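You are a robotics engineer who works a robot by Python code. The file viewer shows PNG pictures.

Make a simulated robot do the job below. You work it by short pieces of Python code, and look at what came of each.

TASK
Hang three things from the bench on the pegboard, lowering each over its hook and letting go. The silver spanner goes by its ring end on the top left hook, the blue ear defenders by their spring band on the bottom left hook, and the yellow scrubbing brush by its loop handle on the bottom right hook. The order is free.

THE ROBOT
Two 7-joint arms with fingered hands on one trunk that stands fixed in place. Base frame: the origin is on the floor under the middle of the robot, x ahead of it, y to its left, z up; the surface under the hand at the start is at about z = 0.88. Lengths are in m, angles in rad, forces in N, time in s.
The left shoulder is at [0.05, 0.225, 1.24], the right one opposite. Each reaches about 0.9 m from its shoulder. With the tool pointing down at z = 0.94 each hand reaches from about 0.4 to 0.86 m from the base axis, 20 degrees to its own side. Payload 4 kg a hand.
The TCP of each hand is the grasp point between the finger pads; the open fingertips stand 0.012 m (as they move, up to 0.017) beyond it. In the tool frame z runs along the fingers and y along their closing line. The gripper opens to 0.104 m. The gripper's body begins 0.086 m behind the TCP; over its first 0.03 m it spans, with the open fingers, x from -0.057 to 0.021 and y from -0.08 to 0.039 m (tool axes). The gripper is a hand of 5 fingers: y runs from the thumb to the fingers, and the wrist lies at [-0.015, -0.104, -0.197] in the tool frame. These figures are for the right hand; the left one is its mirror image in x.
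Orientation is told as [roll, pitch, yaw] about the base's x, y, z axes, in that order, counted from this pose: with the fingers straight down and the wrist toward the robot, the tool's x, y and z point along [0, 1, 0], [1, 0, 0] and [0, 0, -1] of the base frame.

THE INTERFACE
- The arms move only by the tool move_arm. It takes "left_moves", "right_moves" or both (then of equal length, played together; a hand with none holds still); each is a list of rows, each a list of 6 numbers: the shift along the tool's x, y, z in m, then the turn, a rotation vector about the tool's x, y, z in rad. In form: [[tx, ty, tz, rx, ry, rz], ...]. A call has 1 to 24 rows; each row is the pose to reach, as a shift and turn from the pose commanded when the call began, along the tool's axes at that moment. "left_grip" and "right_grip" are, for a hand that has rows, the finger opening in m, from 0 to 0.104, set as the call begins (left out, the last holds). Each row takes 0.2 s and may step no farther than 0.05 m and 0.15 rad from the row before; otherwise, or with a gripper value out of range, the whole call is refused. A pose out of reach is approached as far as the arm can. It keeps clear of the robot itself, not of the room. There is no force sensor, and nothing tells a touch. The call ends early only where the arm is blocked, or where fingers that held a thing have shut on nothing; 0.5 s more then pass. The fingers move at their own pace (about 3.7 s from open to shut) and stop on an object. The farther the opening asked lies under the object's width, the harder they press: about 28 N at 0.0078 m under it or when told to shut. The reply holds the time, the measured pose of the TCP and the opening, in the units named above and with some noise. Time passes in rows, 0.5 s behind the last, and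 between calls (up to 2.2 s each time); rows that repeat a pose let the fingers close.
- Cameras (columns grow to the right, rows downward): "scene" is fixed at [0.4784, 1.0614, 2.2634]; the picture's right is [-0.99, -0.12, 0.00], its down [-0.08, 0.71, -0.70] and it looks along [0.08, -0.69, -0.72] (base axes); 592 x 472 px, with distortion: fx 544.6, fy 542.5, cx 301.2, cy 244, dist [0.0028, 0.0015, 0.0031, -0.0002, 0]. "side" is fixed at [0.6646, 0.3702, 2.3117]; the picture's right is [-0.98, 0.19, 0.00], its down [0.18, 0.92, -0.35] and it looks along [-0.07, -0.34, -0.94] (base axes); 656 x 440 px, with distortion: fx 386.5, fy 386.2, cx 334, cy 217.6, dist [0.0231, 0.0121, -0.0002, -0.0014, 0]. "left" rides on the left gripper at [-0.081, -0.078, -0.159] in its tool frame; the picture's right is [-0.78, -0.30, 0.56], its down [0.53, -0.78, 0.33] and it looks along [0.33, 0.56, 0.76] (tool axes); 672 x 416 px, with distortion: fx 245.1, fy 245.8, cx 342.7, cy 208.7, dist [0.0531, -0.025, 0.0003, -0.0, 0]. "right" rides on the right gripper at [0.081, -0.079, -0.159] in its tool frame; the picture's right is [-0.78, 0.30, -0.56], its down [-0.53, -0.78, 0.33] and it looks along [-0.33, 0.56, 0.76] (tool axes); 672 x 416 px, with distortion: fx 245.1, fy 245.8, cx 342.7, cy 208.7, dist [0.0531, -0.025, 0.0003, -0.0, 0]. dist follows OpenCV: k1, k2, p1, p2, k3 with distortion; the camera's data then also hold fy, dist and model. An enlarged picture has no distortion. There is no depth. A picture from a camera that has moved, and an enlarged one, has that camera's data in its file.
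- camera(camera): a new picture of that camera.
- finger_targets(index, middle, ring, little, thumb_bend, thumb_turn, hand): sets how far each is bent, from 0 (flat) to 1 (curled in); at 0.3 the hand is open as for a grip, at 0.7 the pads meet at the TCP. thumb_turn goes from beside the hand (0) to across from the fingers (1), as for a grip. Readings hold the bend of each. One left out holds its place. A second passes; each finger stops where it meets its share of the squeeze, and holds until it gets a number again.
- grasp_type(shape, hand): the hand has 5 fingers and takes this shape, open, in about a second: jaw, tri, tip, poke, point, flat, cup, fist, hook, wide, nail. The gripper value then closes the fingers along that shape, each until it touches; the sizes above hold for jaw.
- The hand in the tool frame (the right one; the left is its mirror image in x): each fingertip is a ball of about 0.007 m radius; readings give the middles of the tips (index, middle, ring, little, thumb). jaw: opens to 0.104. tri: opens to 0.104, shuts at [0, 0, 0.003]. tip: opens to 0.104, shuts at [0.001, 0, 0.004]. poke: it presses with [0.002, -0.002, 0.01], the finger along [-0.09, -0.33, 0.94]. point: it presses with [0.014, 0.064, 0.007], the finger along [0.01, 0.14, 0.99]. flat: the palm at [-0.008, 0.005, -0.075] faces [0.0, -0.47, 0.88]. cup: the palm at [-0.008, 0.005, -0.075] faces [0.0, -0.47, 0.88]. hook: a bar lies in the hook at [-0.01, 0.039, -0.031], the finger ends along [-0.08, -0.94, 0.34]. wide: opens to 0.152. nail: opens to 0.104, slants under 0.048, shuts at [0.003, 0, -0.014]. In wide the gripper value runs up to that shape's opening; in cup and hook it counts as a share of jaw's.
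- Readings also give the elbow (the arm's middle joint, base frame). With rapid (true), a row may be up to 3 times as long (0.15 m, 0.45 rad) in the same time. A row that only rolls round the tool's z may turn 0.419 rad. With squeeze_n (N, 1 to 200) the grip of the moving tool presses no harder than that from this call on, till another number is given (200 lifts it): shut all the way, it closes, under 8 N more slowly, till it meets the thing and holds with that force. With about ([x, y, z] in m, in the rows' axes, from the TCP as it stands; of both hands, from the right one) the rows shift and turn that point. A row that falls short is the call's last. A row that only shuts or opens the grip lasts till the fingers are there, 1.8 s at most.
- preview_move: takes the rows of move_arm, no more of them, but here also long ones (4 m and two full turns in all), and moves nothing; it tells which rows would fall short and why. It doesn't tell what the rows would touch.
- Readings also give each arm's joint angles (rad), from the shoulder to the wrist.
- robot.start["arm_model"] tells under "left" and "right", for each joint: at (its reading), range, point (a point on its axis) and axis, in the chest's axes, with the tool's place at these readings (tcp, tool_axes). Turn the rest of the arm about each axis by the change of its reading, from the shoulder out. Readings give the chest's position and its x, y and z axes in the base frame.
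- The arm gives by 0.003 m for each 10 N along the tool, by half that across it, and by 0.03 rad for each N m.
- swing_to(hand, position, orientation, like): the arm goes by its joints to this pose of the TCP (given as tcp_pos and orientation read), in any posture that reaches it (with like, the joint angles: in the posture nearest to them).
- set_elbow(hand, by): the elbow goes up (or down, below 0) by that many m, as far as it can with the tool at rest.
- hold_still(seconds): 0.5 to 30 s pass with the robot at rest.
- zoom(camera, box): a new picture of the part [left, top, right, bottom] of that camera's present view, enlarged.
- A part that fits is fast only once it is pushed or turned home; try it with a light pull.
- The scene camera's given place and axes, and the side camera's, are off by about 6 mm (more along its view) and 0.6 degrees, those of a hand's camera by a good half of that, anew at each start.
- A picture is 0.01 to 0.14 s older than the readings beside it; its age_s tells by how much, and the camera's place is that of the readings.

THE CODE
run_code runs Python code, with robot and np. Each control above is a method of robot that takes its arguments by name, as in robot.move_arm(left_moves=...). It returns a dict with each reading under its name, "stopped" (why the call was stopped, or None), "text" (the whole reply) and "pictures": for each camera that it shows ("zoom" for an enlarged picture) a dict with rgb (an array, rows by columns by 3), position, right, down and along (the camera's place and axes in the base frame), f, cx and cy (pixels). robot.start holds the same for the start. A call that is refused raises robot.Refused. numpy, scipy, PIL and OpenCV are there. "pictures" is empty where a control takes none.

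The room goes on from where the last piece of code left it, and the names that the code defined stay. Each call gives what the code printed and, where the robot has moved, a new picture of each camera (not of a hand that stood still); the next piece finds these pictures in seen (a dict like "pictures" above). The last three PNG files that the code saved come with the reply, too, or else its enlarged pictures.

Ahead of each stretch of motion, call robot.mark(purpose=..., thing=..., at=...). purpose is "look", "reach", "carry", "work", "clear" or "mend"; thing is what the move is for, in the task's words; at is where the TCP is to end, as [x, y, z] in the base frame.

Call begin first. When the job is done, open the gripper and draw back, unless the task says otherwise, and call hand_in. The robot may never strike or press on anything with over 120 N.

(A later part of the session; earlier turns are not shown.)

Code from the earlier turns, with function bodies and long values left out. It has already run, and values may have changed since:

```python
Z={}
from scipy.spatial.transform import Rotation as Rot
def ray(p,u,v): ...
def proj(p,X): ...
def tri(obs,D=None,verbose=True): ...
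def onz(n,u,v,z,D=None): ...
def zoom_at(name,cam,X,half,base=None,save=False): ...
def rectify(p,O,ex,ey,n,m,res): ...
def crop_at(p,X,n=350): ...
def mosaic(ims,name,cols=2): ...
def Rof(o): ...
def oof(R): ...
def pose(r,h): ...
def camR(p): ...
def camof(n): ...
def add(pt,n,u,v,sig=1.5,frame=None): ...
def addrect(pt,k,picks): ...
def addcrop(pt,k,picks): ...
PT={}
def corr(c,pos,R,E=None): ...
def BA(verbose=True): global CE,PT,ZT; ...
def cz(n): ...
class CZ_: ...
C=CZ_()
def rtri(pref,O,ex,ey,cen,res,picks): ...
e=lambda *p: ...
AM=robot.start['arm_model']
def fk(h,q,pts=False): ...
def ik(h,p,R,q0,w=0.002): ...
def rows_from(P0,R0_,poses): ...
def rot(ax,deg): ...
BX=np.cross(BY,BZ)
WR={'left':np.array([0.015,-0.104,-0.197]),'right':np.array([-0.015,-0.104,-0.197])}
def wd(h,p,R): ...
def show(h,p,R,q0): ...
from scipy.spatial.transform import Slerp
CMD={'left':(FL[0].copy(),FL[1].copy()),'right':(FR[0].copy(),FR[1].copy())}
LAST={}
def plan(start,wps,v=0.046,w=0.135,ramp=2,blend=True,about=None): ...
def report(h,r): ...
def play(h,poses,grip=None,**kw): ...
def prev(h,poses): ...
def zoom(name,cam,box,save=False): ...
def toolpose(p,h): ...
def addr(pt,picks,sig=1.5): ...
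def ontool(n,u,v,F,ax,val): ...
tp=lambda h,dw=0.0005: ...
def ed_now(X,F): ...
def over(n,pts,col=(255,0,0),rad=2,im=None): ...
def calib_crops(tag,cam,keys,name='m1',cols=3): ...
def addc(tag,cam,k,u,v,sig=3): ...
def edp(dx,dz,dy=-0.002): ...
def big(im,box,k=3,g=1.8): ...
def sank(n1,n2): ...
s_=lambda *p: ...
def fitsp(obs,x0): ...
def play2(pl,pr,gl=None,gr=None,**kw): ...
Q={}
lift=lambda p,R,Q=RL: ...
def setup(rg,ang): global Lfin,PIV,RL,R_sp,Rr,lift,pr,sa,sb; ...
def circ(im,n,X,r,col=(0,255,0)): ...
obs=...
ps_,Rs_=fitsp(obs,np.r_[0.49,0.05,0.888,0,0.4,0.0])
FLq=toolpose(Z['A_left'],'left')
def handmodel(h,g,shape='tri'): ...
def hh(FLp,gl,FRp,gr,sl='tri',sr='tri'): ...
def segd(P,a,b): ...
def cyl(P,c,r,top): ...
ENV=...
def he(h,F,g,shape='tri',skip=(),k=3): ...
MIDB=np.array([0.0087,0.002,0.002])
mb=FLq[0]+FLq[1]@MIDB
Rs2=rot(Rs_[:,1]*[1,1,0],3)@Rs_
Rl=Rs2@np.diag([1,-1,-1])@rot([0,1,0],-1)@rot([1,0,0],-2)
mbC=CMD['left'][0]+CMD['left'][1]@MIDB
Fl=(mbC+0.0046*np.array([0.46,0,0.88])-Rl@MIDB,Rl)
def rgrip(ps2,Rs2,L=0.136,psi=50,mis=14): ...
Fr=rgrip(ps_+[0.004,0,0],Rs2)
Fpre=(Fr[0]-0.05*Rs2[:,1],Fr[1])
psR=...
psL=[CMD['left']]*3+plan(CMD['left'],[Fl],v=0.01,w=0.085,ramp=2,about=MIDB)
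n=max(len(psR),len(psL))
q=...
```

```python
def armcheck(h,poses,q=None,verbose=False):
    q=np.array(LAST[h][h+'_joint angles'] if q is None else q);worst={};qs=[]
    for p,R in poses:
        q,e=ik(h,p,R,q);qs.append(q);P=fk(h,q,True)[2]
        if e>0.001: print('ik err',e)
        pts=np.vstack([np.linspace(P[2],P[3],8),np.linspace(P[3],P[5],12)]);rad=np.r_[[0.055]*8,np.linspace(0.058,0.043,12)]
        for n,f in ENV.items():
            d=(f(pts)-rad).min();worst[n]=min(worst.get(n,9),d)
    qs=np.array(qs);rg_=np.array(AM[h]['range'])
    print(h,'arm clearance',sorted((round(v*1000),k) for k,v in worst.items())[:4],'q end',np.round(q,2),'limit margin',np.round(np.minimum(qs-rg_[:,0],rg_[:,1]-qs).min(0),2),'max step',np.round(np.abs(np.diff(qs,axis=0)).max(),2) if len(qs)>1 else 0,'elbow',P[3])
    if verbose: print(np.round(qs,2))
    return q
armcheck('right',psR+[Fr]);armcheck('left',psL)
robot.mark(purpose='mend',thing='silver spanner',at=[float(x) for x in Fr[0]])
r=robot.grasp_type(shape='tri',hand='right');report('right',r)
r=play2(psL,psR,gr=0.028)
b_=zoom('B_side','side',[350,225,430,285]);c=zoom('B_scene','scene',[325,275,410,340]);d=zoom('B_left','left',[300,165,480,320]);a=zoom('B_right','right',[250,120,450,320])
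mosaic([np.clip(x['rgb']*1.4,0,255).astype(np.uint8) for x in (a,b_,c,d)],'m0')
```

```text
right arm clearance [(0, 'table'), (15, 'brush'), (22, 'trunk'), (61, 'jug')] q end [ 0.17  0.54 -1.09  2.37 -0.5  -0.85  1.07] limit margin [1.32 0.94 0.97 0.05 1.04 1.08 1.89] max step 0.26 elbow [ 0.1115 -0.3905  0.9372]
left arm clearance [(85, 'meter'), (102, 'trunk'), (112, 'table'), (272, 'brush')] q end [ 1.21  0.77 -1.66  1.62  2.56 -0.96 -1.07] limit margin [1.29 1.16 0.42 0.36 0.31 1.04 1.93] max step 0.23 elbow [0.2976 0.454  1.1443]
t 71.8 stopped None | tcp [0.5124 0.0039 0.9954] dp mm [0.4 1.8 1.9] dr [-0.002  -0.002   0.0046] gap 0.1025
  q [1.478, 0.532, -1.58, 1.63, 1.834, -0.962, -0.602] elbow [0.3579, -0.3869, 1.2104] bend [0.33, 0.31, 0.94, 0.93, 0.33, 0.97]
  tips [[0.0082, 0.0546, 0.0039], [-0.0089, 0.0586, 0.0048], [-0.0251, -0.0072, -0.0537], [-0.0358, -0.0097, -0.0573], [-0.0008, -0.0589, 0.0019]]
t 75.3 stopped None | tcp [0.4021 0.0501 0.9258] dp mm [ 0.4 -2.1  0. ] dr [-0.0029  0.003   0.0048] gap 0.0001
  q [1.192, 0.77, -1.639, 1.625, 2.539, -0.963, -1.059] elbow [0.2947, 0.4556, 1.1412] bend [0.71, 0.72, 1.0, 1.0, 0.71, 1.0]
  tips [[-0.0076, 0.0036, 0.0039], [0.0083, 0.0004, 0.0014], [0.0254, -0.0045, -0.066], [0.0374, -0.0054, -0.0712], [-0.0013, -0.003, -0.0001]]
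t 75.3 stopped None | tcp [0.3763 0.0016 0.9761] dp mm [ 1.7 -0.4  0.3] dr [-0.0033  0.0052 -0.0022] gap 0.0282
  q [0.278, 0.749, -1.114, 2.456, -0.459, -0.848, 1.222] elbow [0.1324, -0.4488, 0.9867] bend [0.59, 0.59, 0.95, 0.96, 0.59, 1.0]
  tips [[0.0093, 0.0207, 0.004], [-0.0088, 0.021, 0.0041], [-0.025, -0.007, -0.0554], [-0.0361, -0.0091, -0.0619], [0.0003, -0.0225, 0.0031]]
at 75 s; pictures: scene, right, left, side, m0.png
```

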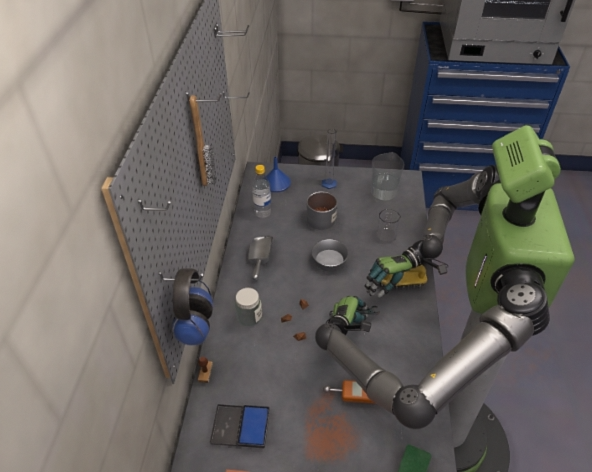

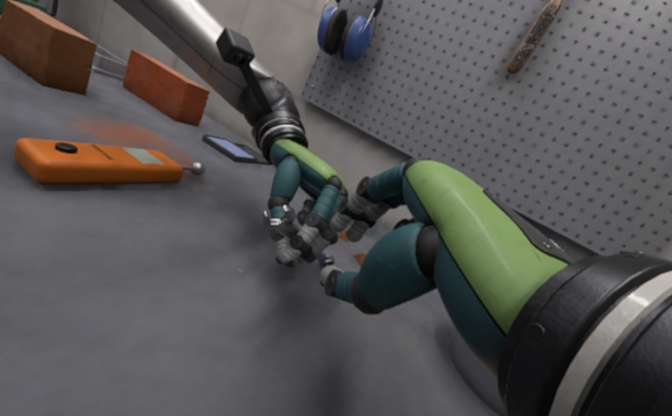

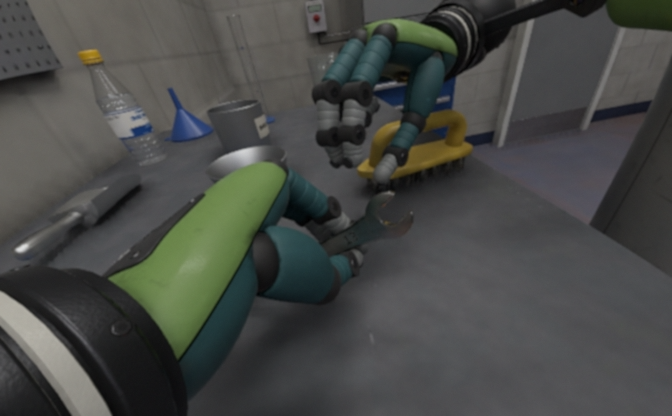

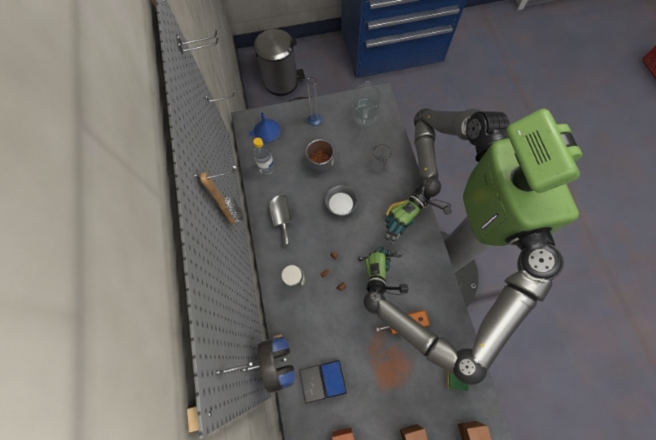

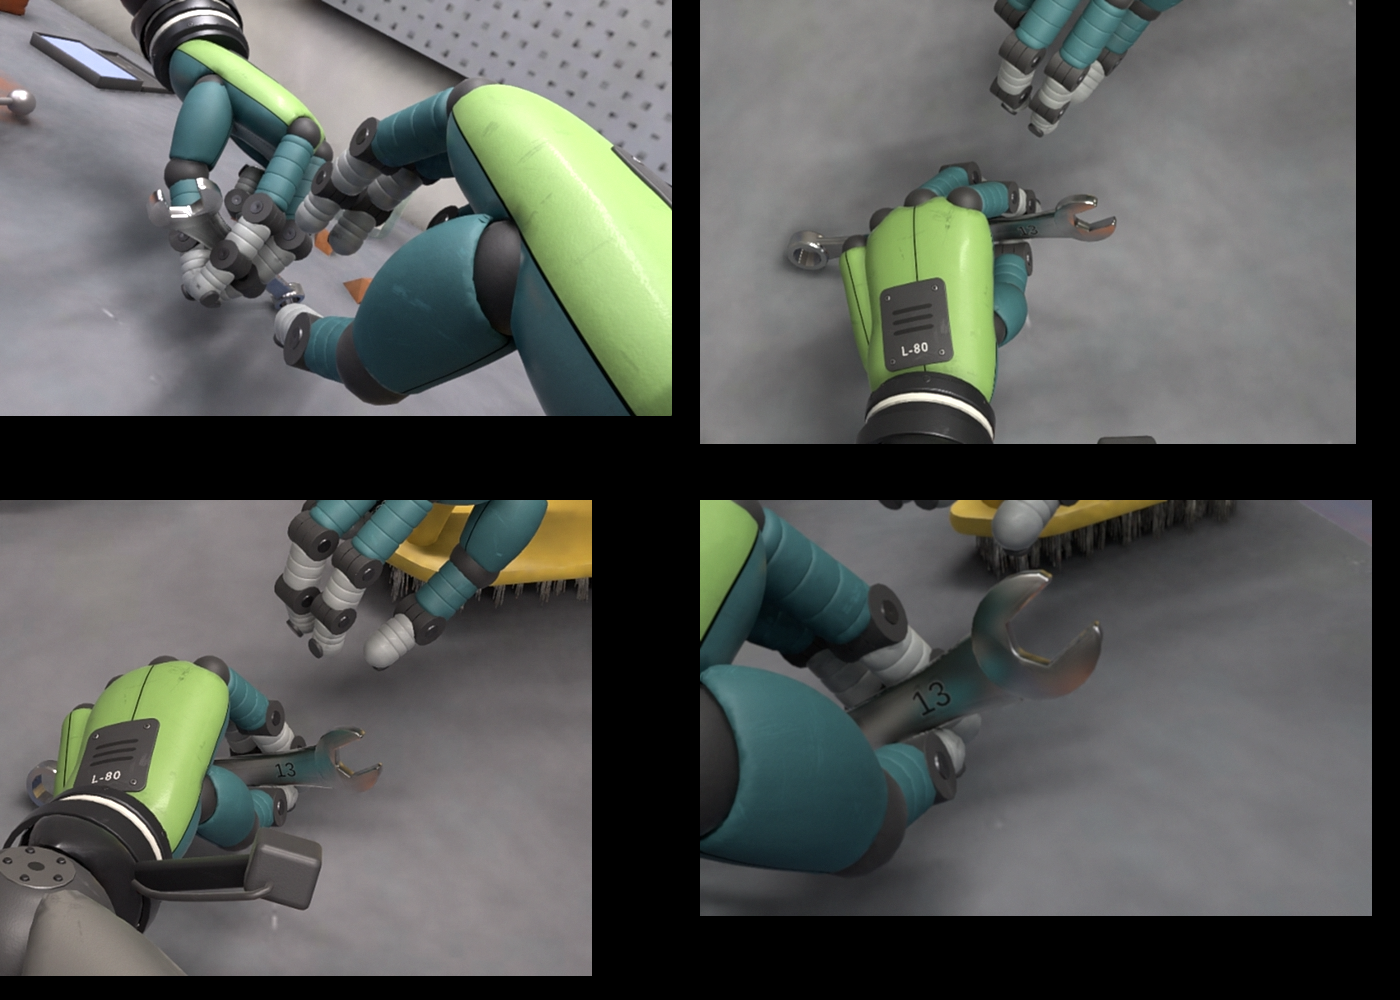

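```python
ENV['table']=lambda P:np.hypot(np.maximum(0.17-0.037*P[:,1]-P[:,0],0),np.maximum(P[:,2]-ZT,0))
obs=[('ring','B_side',106,254,1.5),('13','B_side',326,230,1.5),('13','B_scene',286,270,1.2),('13','B_left',232,196,2),('j1','B_left',347,72,4),('j2','B_left',395,123,4),('j1','B_scene',362,230,1.5),('j2','B_scene',381,265,1.5),('j1','B_side',396,200,1.5),('j2','B_side',415,219,1.5),('j1','B_right',201,181,2.5),('j2','B_right',160,193,2.5)]
ps_,Rs_=fitsp(obs,np.r_[ps_,Rot.from_matrix(Rs_).as_rotvec()])
print(ps_,np.degrees(Rot.from_matrix(Rs_).as_euler('xyz')))
FLq=toolpose(Z['B_left'],'left')
for L in(0,0.097,0.106,0.138,0.16): print(L,ps_+Rs_@[-L,0,-0.0006],FLq[1].T@(ps_+Rs_@[-L,0,-0.0006]-FLq[0]))
for L in(0.137,0.140):
  for psi in(50,60,70):
    for mis in(0,8,14):
        Fr=rgrip(ps_,Rs_,L,psi,mis);print(L,psi,mis,np.round(Fr[0]+Fr[1]@WR['right'],3),hh(FLq,0,Fr,0.028),hh(FLq,0,Fr,0.004),he('right',Fr,0.028))
```

```text
res [-0.1  0.6  1.2 -2.3 -0.5 -3.6  1.8 -0.3  0.8  0.9  1.3  0.3 -0.8  0.9 -2.2 -0.9 -0.4 -0.4 -0.8  0.5 -0.8  0.4 -0.4 -0.8] sd [0.0009 0.0011 0.0016 0.0752 0.0129 0.0229]
[0.5016 0.0368 0.8929] [-59.6936  29.2514 -12.2013]
0 [0.5014 0.0363 0.8927] [ 0.1022  0.0147 -0.0184]
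0.097 [0.4186 0.0542 0.9401] [ 0.0057  0.0046 -0.0192]
0.106 [0.411  0.0558 0.9445] [-0.0032  0.0037 -0.0193]
0.138 [0.3837 0.0617 0.9601] [-0.035   0.0003 -0.0196]
0.16 [0.3649 0.0658 0.9708] [-0.0569 -0.002  -0.0198]
0.137 50 0 [ 0.26  -0.076  1.09 ] (np.float64(10.6), 'idx_tip', 'th_tip') (np.float64(11.0), 'idx', 'lit') [(55, 'trunk', 'cam'), (62, 'table', 'th_tip'), (85, 'brush', 'wrist')]
0.137 50 8 [ 0.258 -0.057  1.105] (np.float64(9.3), 'idx', 'lit') (np.float64(9.3), 'idx', 'lit') [(58, 'trunk', 'cam'), (64, 'table', 'th_tip'), (102, 'brush', 'wrist')]
0.137 50 14 [ 0.259 -0.042  1.117] (np.float64(8.1), 'idx', 'lit') (np.float64(8.1), 'idx', 'lit') [(63, 'trunk', 'cam'), (65, 'table', 'th_tip'), (114, 'brush', 'wrist')]
0.137 60 0 [ 0.233 -0.056  1.08 ] (np.float64(10.5), 'idx_tip', 'th_tip') (np.float64(11.6), 'idx', 'th_tip') [(41, 'trunk', 'cam'), (62, 'table', 'th_tip'), (91, 'brush', 'wrist')]
0.137 60 8 [ 0.233 -0.035  1.097] (np.float64(13.4), 'idx_tip', 'th_tip') (np.float64(11.3), 'idx', 'mid_tip') [(44, 'trunk', 'cam'), (64, 'table', 'th_tip'), (111, 'brush', 'wrist')]
0.137 60 14 [ 0.234 -0.018  1.109] (np.float64(14.0), 'th', 'idx_tip') (np.float64(10.2), 'idx', 'mid_tip') [(49, 'trunk', 'cam'), (65, 'table', 'th_tip'), (124, 'brush', 'wrist')]
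0.137 70 0 [ 0.209 -0.035  1.065] (np.float64(10.5), 'idx_tip', 'th_tip') (np.float64(11.5), 'idx', 'th_tip') [(32, 'trunk', 'cam'), (62, 'table', 'th_tip'), (95, 'brush', 'wrist')]
0.137 70 8 [ 0.21  -0.012  1.083] (np.float64(13.4), 'idx_tip', 'th_tip') (np.float64(12.1), 'idx', 'mid_tip') [(34, 'trunk', 'cam'), (64, 'table', 'th_tip'), (119, 'brush', 'wrist')]
0.137 70 14 [0.213 0.006 1.096] (np.float64(12.7), 'th', 'idx_tip') (np.float64(11.1), 'idx', 'mid_tip') [(39, 'trunk', 'cam'), (65, 'table', 'th_tip'), (134, 'brush', 'wrist')]
0.14 50 0 [ 0.258 -0.076  1.091] (np.float64(13.6), 'idx_tip', 'th_tip') (np.float64(13.6), 'idx', 'lit') [(53, 'trunk', 'cam'), (63, 'table', 'th_tip'), (87, 'brush', 'wrist')]
0.14 50 8 [ 0.256 -0.057  1.107] (np.float64(11.8), 'idx', 'lit') (np.float64(11.8), 'idx', 'lit') [(56, 'trunk', 'cam'), (65, 'table', 'th_tip'), (104, 'brush', 'wrist')]
0.14 50 14 [ 0.256 -0.042  1.118] (np.float64(10.6), 'idx', 'lit') (np.float64(10.6), 'idx', 'lit') [(60, 'trunk', 'cam'), (66, 'table', 'th_tip'), (116, 'brush', 'wrist')]
0.14 60 0 [ 0.231 -0.056  1.082] (np.float64(13.5), 'idx_tip', 'th_tip') (np.float64(14.4), 'idx', 'th_tip') [(38, 'trunk', 'cam'), (64, 'table', 'th_tip'), (93, 'brush', 'wrist')]
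0.14 60 8 [ 0.23  -0.034  1.098] (np.float64(16.4), 'idx_tip', 'th_tip') (np.float64(13.6), 'idx', 'mid_tip') [(41, 'trunk', 'cam'), (65, 'table', 'th_tip'), (112, 'brush', 'wrist')]
0.14 60 14 [ 0.232 -0.018  1.111] (np.float64(16.6), 'th', 'idx_tip') (np.float64(12.5), 'idx', 'mid_tip') [(46, 'trunk', 'cam'), (66, 'table', 'th_tip'), (126, 'brush', 'wrist')]
0.14 70 0 [ 0.207 -0.035  1.067] (np.float64(13.5), 'idx_tip', 'th_tip') (np.float64(14.4), 'idx', 'th_tip') [(29, 'trunk', 'cam'), (64, 'table', 'th_tip'), (97, 'brush', 'wrist')]
0.14 70 8 [ 0.207 -0.012  1.085] (np.float64(16.4), 'idx_tip', 'th_tip') (np.float64(14.5), 'idx', 'mid_tip') [(32, 'trunk', 'cam'), (65, 'table', 'th_tip'), (121, 'brush', 'wrist')]
0.14 70 14 [0.21  0.006 1.097] (np.float64(15.3), 'th', 'idx_tip') (np.float64(13.4), 'idx', 'mid_tip') [(37, 'trunk', 'cam'), (66, 'table', 'th_tip'), (135, 'brush', 'wrist')]
at 75 s; pictures: none, as the robot has not moved
```

```python
b_=zoom('C_side','side',[352,235,408,275]);c=zoom('C_scene','scene',[350,295,395,328]);d=zoom('C_left','left',[335,185,425,255]);a=zoom('C_right','right',[250,195,340,270])
mosaic([np.clip(x['rgb']*1.6,0,255).astype(np.uint8) for x in (a,b_,c,d)],'m0')
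```

```text
at 75 s; pictures: m0.png
```

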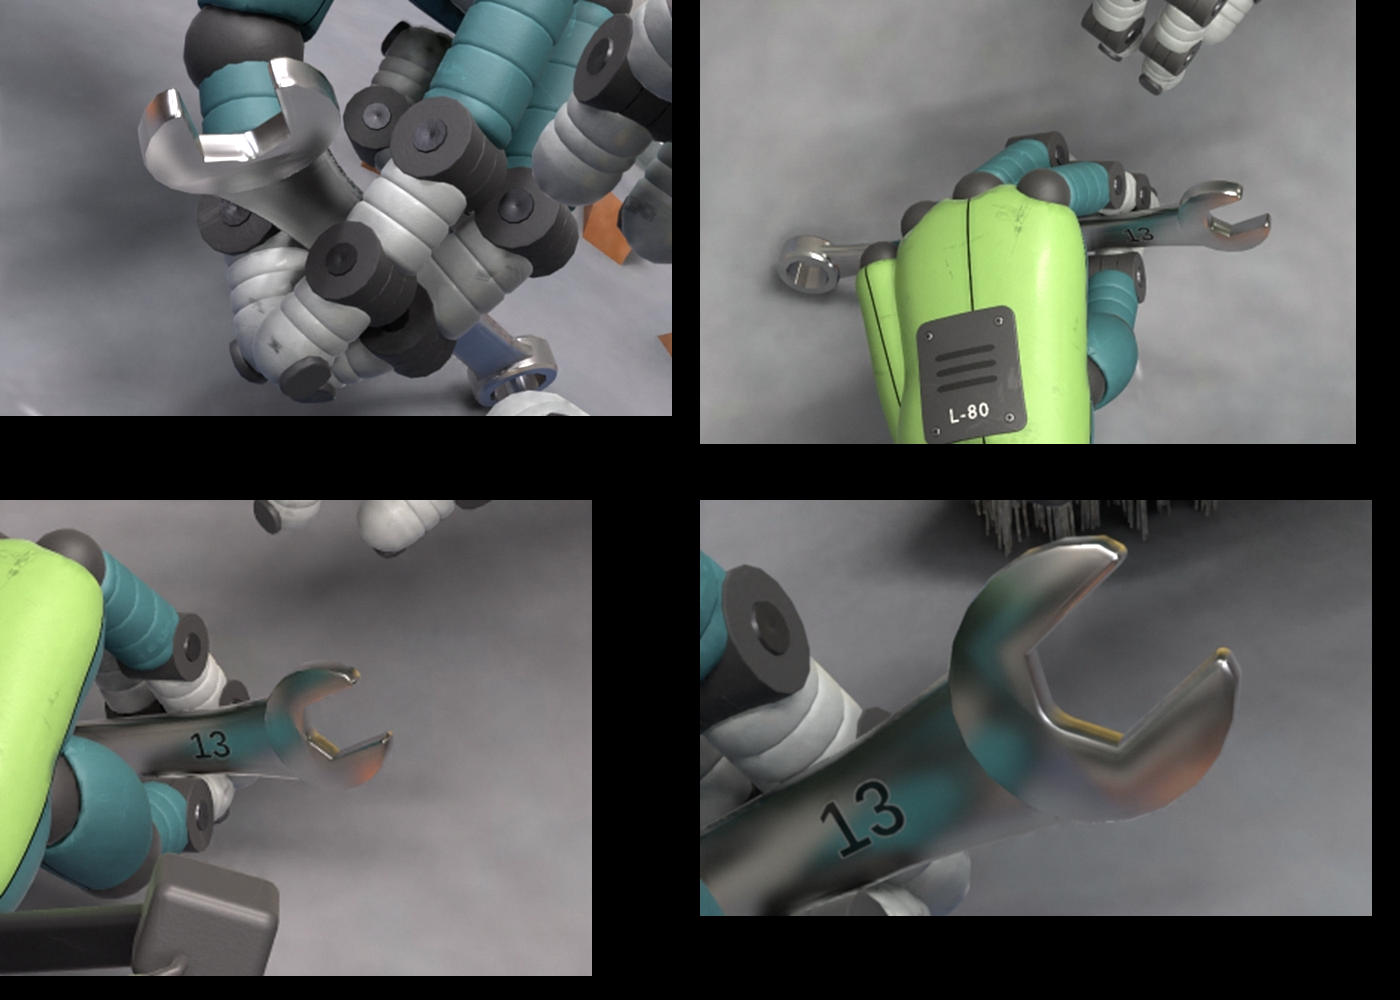

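```python
pk={'j1':[('C_left',414,60),('C_scene',355,180),('C_side',538,194),('C_right',277,61)],'j2':[('C_left',522,165),('C_scene',388,240),('C_side',569,222),('C_right',170,91)],
'c2':[('C_left',419,250),('C_scene',334,259),('C_right',200,138)],'13':[('C_left',164,319),('C_scene',211,244),('C_side',440,235)],'ring':[('C_side',112,271),('B_scene',45,285)]}
for k,o in pk.items(): print(k,end=' ');Q[k]=tri(o,C)
obs=[(k,n,u,v,{'left':6,'right':5,'scene':2.5,'side':1.5}[camof(n)]*(2 if k=='c2' else 1)) for k,o in pk.items() for n,u,v in o]
ps_,Rs_=fitsp(obs,np.r_[ps_,Rot.from_matrix(Rs_).as_rotvec()])
print(ps_,np.degrees(Rot.from_matrix(Rs_).as_euler('xyz')))
def spdraw(n,ps,Rs,g=1.6):
    im=np.clip(Z[n]['rgb']*g,0,255).astype(np.uint8);t=np.linspace(0,2*np.pi,25)[:-1]
    pts=[[r*np.cos(a),r*np.sin(a),0.0042] for r in(0.0073,0.0105) for a in t]+[[-0.1485+0.0143*np.cos(a),0.0143*np.sin(a),0.0012] for a in t]
    im=over(n,[ps+Rs@X for X in pts],(255,0,0),1.2,im)
    return over(n,[ps+Rs@[0.0073*np.cos(a),0.0073*np.sin(a),-0.0042] for a in t],(0,255,0),1.0,im)
mosaic([spdraw(n,ps_,Rs_) for n in('C_right','C_side','C_scene','C_left')],'m0')
Fr=rgrip(ps_,Rs_,0.138,58,3);print(Fr[0],hh(FLq,0,Fr,0.028),hh(FLq,0,Fr,0.004),he('right',Fr,0.028))
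Fpre=(Fr[0]-0.032*Rs_[:,1],Fr[1]);print(Fpre[0],CMD['right'][0])
psR=plan(CMD['right'],[Fpre,Fr],v=0.012,w=0.1,ramp=1)
def spclear(h,F,g,ps,Rs,shape='tri'):
    a=handmodel(h,g,shape);A=(F[0]+a[1]@F[1].T-ps)@Rs
    def slab(d2,t): return np.hypot(np.maximum(d2,0),np.maximum(np.abs(A[:,2]+0.001)-t,0))
    d=np.minimum.reduce([slab(np.hypot(A[:,0]+0.1485,A[:,1])-0.0145,0.003),slab(np.hypot(A[:,0],A[:,1])-0.0105,0.0045),slab(np.hypot(A[:,0]-np.clip(A[:,0],-0.14,0),A[:,1])-0.007,0.0025)])-a[2]
    return round(float(d.min())*1000,1),a[0][d.argmin()]
for F in psR: print(hh(FLq,0,F,0.028),spclear('right',F,0.028,ps_,Rs_),he('right',F,0.028,k=2))
armcheck('right',psR);prev('right',psR)
```

```text
j1 [0.3719 0.0609 0.9799] res mm [0.6 1.3 0.2 0.8]
j2 [0.363  0.0695 0.9705] res mm [1.1 1.  0.6 0.5]
c2 [0.3741 0.0686 0.961 ] res mm [0.5 1.2 0.7]
13 [0.4009 0.0622 0.9529] res mm [0.6 0.5 0.2]
ring [0.5025 0.0411 0.897 ] res mm [0.9 0.9]
res [ 1.1 -0.5 -2.1 -0.7  0.6  0.2 -1.2 -0.1  2.  -0.4 -1.6 -1.  -1.1  0.1 -0.7 -0.4  0.9  2.2 -0.7  1.3 -1.8  0.9  1.6  0.3  0.  -0.8 -0.5 -2.3 -1.7  0.1  1.3
  1.5] sd [0.001  0.0006 0.0017 0.0444 0.0129 0.0146]
[0.5001 0.0361 0.8904] [-64.3882  30.2536 -13.1126]
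[0.3818 0.062  0.9626] (np.float64(12.9), 'idx_tip', 'th_tip') (np.float64(13.2), 'idx', 'th_tip') [(47, 'trunk', 'cam'), (64, 'table', 'th_tip'), (107, 'brush', 'wrist')]
[0.3928 0.0453 0.9875] [0.3746 0.002  0.9758]
(np.float64(20.9), 'idx', 'idx_tip') (29.8, 'idx_tip') [(40, 'brush', 'wrist'), (44, 'trunk', 'cam')]
(np.float64(16.4), 'idx', 'idx_tip') (26.8, 'idx_tip') [(49, 'trunk', 'cam'), (51, 'brush', 'wrist')]
(np.float64(12.7), 'idx', 'idx_tip') (24.3, 'idx_tip') [(53, 'trunk', 'cam'), (62, 'brush', 'wrist')]
(np.float64(8.4), 'idx', 'mid_tip') (21.9, 'idx_tip') [(56, 'trunk', 'cam'), (72, 'brush', 'wrist')]
(np.float64(4.2), 'idx', 'mid_tip') (18.8, 'idx_tip') [(57, 'trunk', 'cam'), (82, 'brush', 'wrist')]
(np.float64(1.4), 'idx', 'mid_tip') (16.1, 'idx_tip') [(58, 'trunk', 'cam'), (86, 'table', 'th_tip')]
(np.float64(0.2), 'idx', 'mid_tip') (14.0, 'idx_tip') [(58, 'trunk', 'cam'), (87, 'table', 'th_tip')]
(np.float64(1.8), 'idx', 'mid_tip') (13.2, 'idx_tip') [(58, 'trunk', 'cam'), (88, 'table', 'th_tip')]
(np.float64(6.1), 'idx', 'mid_tip') (12.7, 'th_tip') [(57, 'trunk', 'cam'), (86, 'table', 'th_tip')]
(np.float64(11.9), 'idx', 'mid_tip') (8.0, 'th_tip') [(53, 'trunk', 'cam'), (78, 'table', 'th_tip')]
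(np.float64(12.9), 'idx', 'th_tip') (8.8, 'th_tip') [(49, 'trunk', 'cam'), (69, 'table', 'th_tip')]
(np.float64(12.9), 'idx_tip', 'th_tip') (9.5, 'th_tip') [(47, 'trunk', 'cam'), (64, 'table', 'th_tip')]
right arm clearance [(-17, 'beaker'), (47, 'brush'), (50, 'trunk'), (56, 'table')] q end [ 0.77  0.46 -1.42  2.36 -0.02 -1.29  0.58] limit margin [1.48 0.86 1.15 0.06 2.45 0.7  1.83] max step 0.1 elbow [ 0.2774 -0.3632  1.0118]
12 rows; every row is in reach
right fingertips at the last pose, as now bent (base frame): [[0.387, 0.085, 0.963], [0.4, 0.074, 0.97], [0.368, 0.038, 1.017], [0.372, 0.03, 1.026], [0.373, 0.044, 0.952]]
at 75 s; pictures: scene, side, m0.png
```

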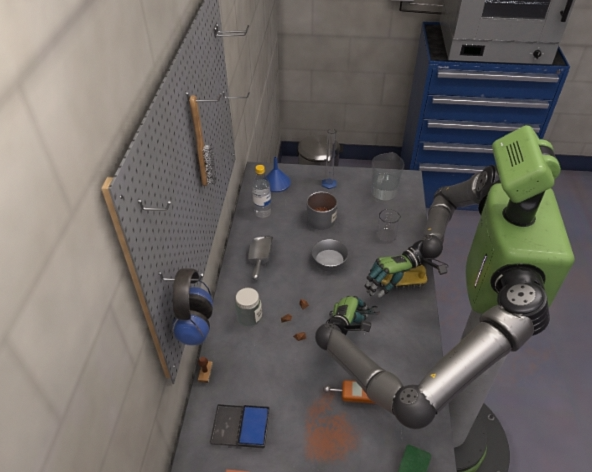

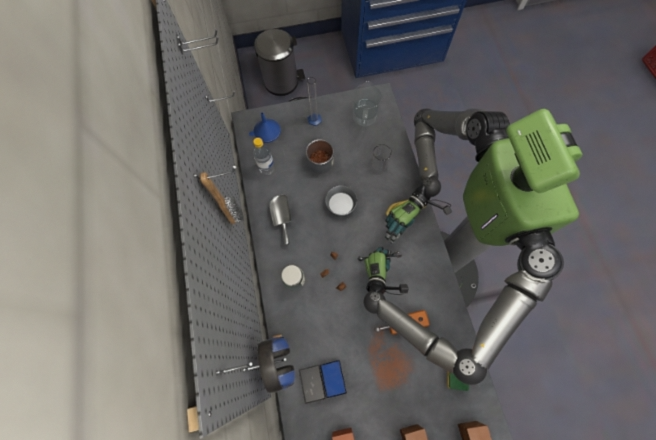

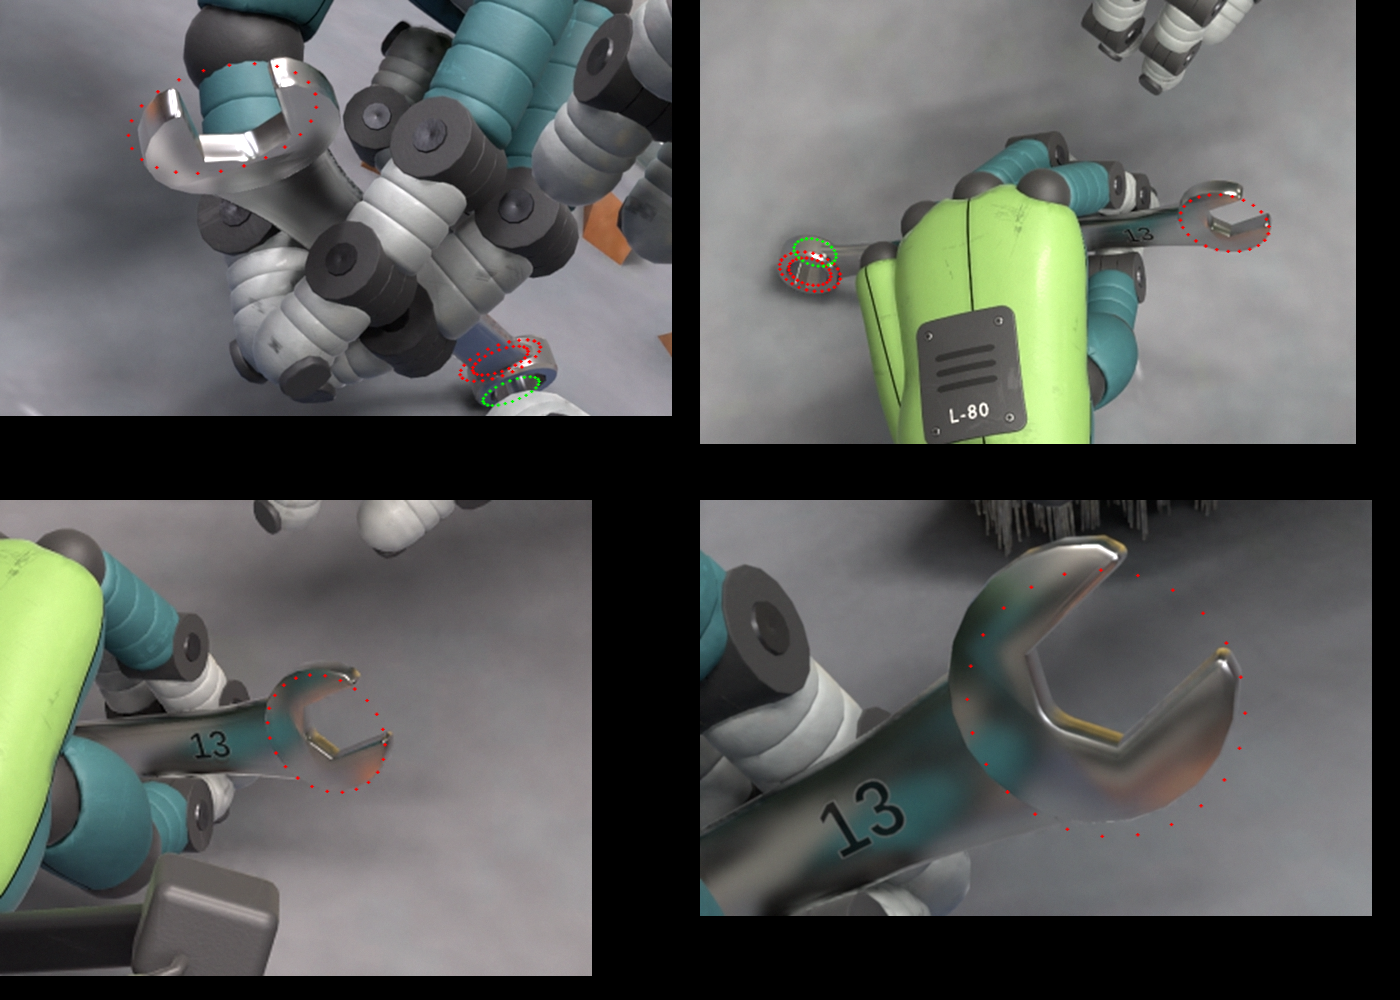

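```python
robot.mark(purpose='mend',thing='silver spanner',at=[float(x) for x in Fr[0]])
r=robot.set_elbow(hand='right',by=0.14);report('right',r)
Fr=rgrip(ps_-0.001*Rs_[:,1],Rs_,0.138,58,3)
Fpre=(Fr[0]-0.03*Rs_[:,1]-0.018*Rs_[:,0],Fr[1])
psR=plan(CMD['right'],[Fpre,Fr],v=0.012,w=0.1,ramp=1)
for F in psR: print(hh(FLq,0,F,0.028),spclear('right',F,0.028,ps_,Rs_),he('right',F,0.028,k=2))
armcheck('right',psR);prev('right',psR)
```

```text
t 77.2 stopped None | tcp [0.3761 0.0016 0.9763] dp mm [ 1.5 -0.4  0.5] dr [-0.0017  0.0015 -0.0002] gap 0.0282
  q [1.173, 0.745, -2.039, 2.456, -0.628, -1.215, 1.902] elbow [0.2936, -0.4477, 1.1295] bend [0.59, 0.59, 0.95, 0.96, 0.59, 1.0]
  tips [[0.0093, 0.0207, 0.004], [-0.0088, 0.021, 0.0041], [-0.025, -0.007, -0.0554], [-0.0361, -0.0091, -0.0619], [0.0003, -0.0225, 0.0031]]
(np.float64(23.4), 'idx', 'idx_tip') (28.7, 'idx_tip') [(41, 'trunk', 'cam'), (42, 'brush', 'wrist')]
(np.float64(22.0), 'idx', 'mid_tip') (24.1, 'idx_tip') [(41, 'trunk', 'cam'), (57, 'brush', 'wrist')]
(np.float64(20.4), 'idx', 'mid_tip') (20.8, 'idx_tip') [(41, 'trunk', 'cam'), (70, 'brush', 'wrist')]
(np.float64(19.2), 'idx', 'mid_tip') (18.1, 'idx_tip') [(41, 'trunk', 'cam'), (82, 'brush', 'wrist')]
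(np.float64(18.6), 'idx', 'mid_tip') (15.3, 'idx_tip') [(41, 'trunk', 'cam'), (92, 'table', 'th_tip')]
(np.float64(18.5), 'idx', 'mid_tip') (13.4, 'idx_tip') [(42, 'trunk', 'cam'), (94, 'table', 'th_tip')]
(np.float64(19.0), 'idx', 'mid_tip') (12.6, 'idx_tip') [(42, 'trunk', 'cam'), (96, 'table', 'th_tip')]
(np.float64(20.4), 'idx', 'mid_tip') (12.8, 'idx_tip') [(42, 'trunk', 'cam'), (97, 'table', 'th_tip')]
(np.float64(20.2), 'idx', 'mid_tip') (10.3, 'th_tip') [(44, 'trunk', 'cam'), (92, 'table', 'th_tip')]
(np.float64(19.3), 'idx', 'mid_tip') (7.6, 'th_tip') [(45, 'trunk', 'cam'), (81, 'table', 'th_tip')]
(np.float64(15.9), 'idx', 'th_tip') (8.8, 'th_tip') [(47, 'trunk', 'cam'), (70, 'table', 'th_tip')]
(np.float64(12.9), 'idx_tip', 'th_tip') (9.5, 'th_tip') [(47, 'trunk', 'cam'), (65, 'table', 'th_tip')]
right arm clearance [(51, 'brush'), (53, 'trunk'), (77, 'jug'), (80, 'beaker')] q end [ 1.52  0.34 -2.07  2.36  0.02 -1.29  1.34] limit margin [1.39 0.74 0.5  0.03 2.28 0.7  1.15] max step 0.1 elbow [ 0.385  -0.3248  1.213 ]
12 rows; every row is in reach
right fingertips at the last pose, as now bent (base frame): [[0.387, 0.084, 0.964], [0.4, 0.074, 0.971], [0.369, 0.037, 1.018], [0.372, 0.029, 1.027], [0.373, 0.044, 0.953]]
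at 77 s; pictures: scene, side
```

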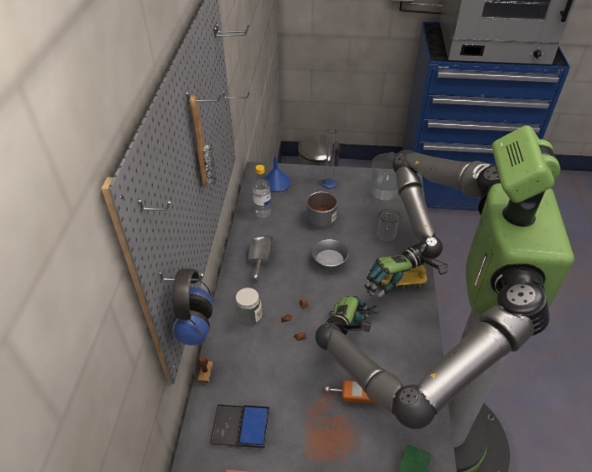

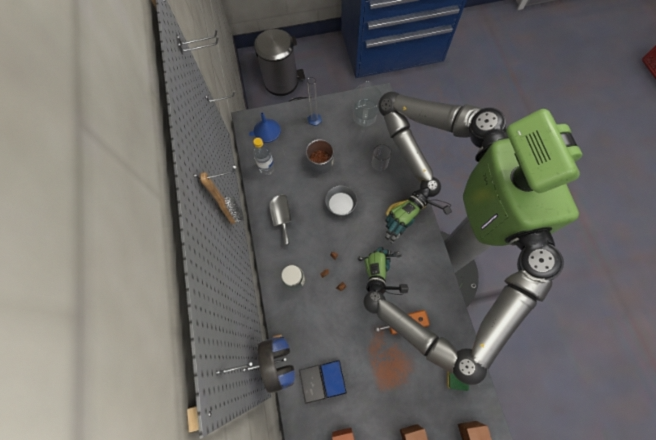

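```python
r=play('right',psR)
b_=zoom('D_side','side',[352,230,422,280]);c=zoom('D_scene','scene',[350,290,405,330]);d=zoom('D_left','left',[330,175,440,275]);a=zoom('D_right','right',[280,190,400,310])
mosaic([np.clip(x['rgb']*1.6,0,255).astype(np.uint8) for x in (a,b_,c,d)],'m0')
Fq=toolpose(a,'right')
for t in r['right_fingertips']: print(Rs_.T@(Fq[0]+Fq[1]@t-ps_))
```

```text
t 79.9 stopped None | tcp [0.3828 0.062  0.9612] dp mm [ 0.6  0.5 -2.1] dr [0.0016 0.0026 0.002 ] gap 0.0282
  q [1.518, 0.342, -2.07, 2.354, 0.024, -1.285, 1.339] elbow [0.3855, -0.3249, 1.2128] bend [0.59, 0.59, 0.95, 0.96, 0.59, 1.0]
  tips [[0.0093, 0.0207, 0.004], [-0.0088, 0.021, 0.0041], [-0.025, -0.007, -0.0554], [-0.0361, -0.0091, -0.0619], [0.0003, -0.0225, 0.0031]]
[-0.1406  0.0071  0.0187]
[-0.1309 -0.0082  0.0185]
[-0.1742 -0.0534 -0.0074]
[-0.174  -0.0662 -0.0095]
[-0.1387 -0.001  -0.0247]
at 80 s; pictures: scene, right, side, m0.png
```

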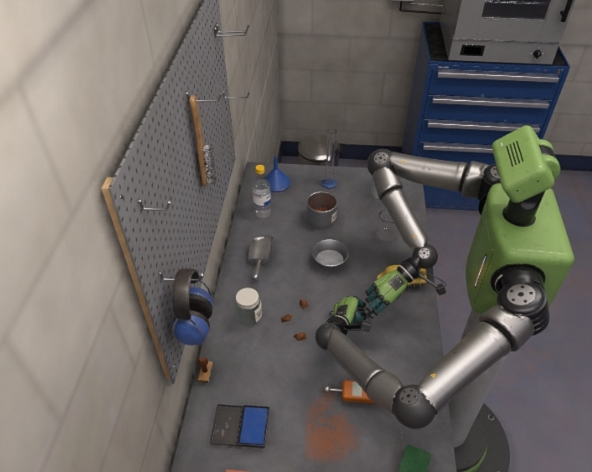

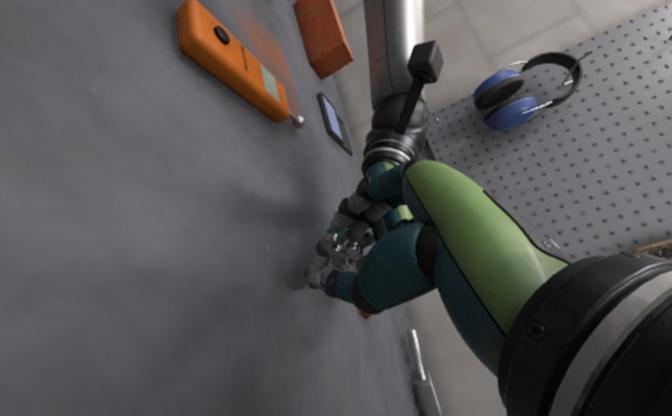

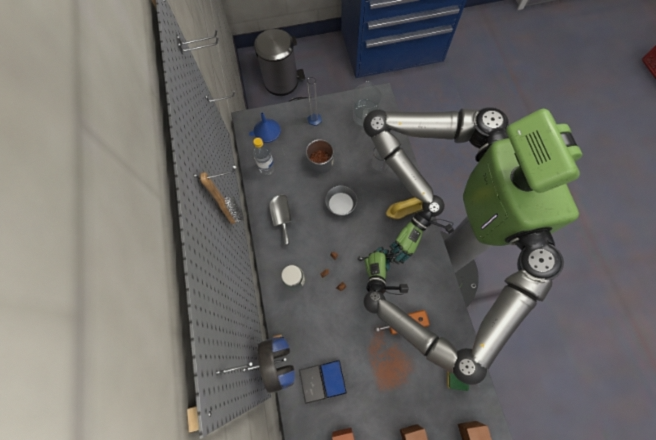

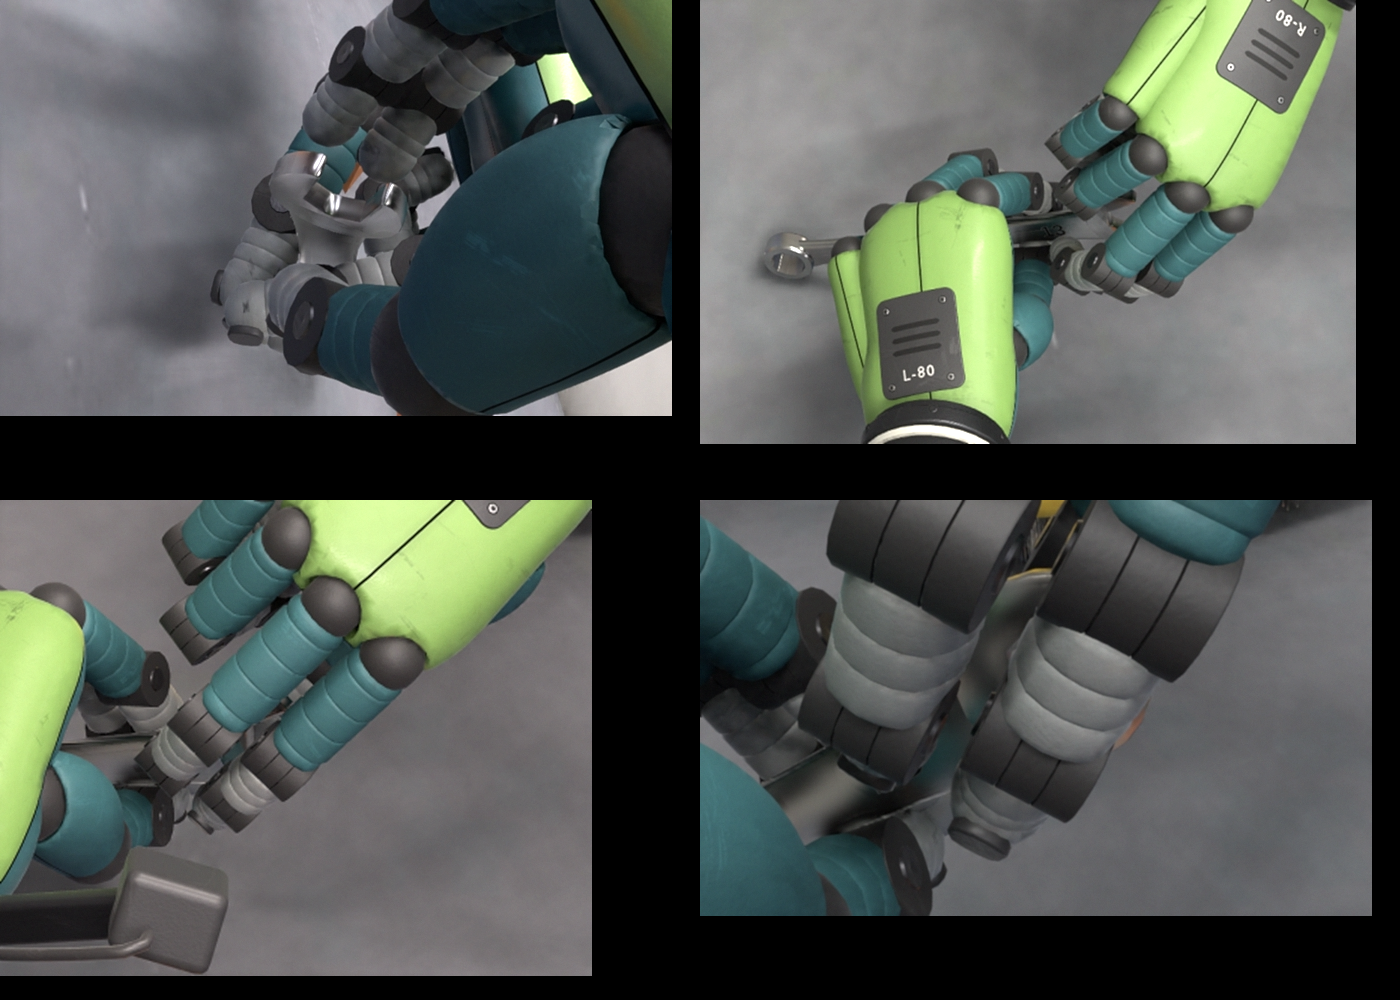

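```python
p0=CMD['right'][0]+0.0015*Rs_[:,2]+0.0005*Rs_[:,1]
r=play('right',[(p0,CMD['right'][1])]*5,grip=0.0,squeeze_n=20)
b_=zoom('E_side','side',[352,230,422,280]);c=zoom('E_scene','scene',[325,290,395,335]);d=zoom('E_left','left',[330,175,440,275]);a=zoom('E_right','right',[280,190,400,310])
mosaic([np.clip(x['rgb']*1.6,0,255).astype(np.uint8) for x in (a,b_,c,d)],'m0')
Fq=toolpose(a,'right')
for t in r['right_fingertips']: print(Rs_.T@(Fq[0]+Fq[1]@t-ps_))
```

```text
t 81.4 stopped None | tcp [0.3825 0.0627 0.9641] dp mm [-0.1 -0.3  0.6] dr [0.0016 0.0026 0.002 ] gap 0.0024
  q [1.518, 0.339, -2.065, 2.354, 0.028, -1.288, 1.337] elbow [0.384, -0.3251, 1.2131] bend [0.7, 0.71, 0.95, 0.97, 0.67, 1.0]
  tips [[0.008, 0.0051, 0.0027], [-0.0091, 0.0051, 0.0038], [-0.0247, -0.0067, -0.0559], [-0.0357, -0.0076, -0.063], [0.0, -0.0111, 0.0032]]
[-0.1432  0.0064  0.006 ]
[-0.1332 -0.0075  0.0055]
[-0.1761 -0.0524 -0.0041]
[-0.1763 -0.0655 -0.005 ]
[-0.1393 -0.0001 -0.0105]
at 81 s; pictures: scene, right, side, m0.png
```

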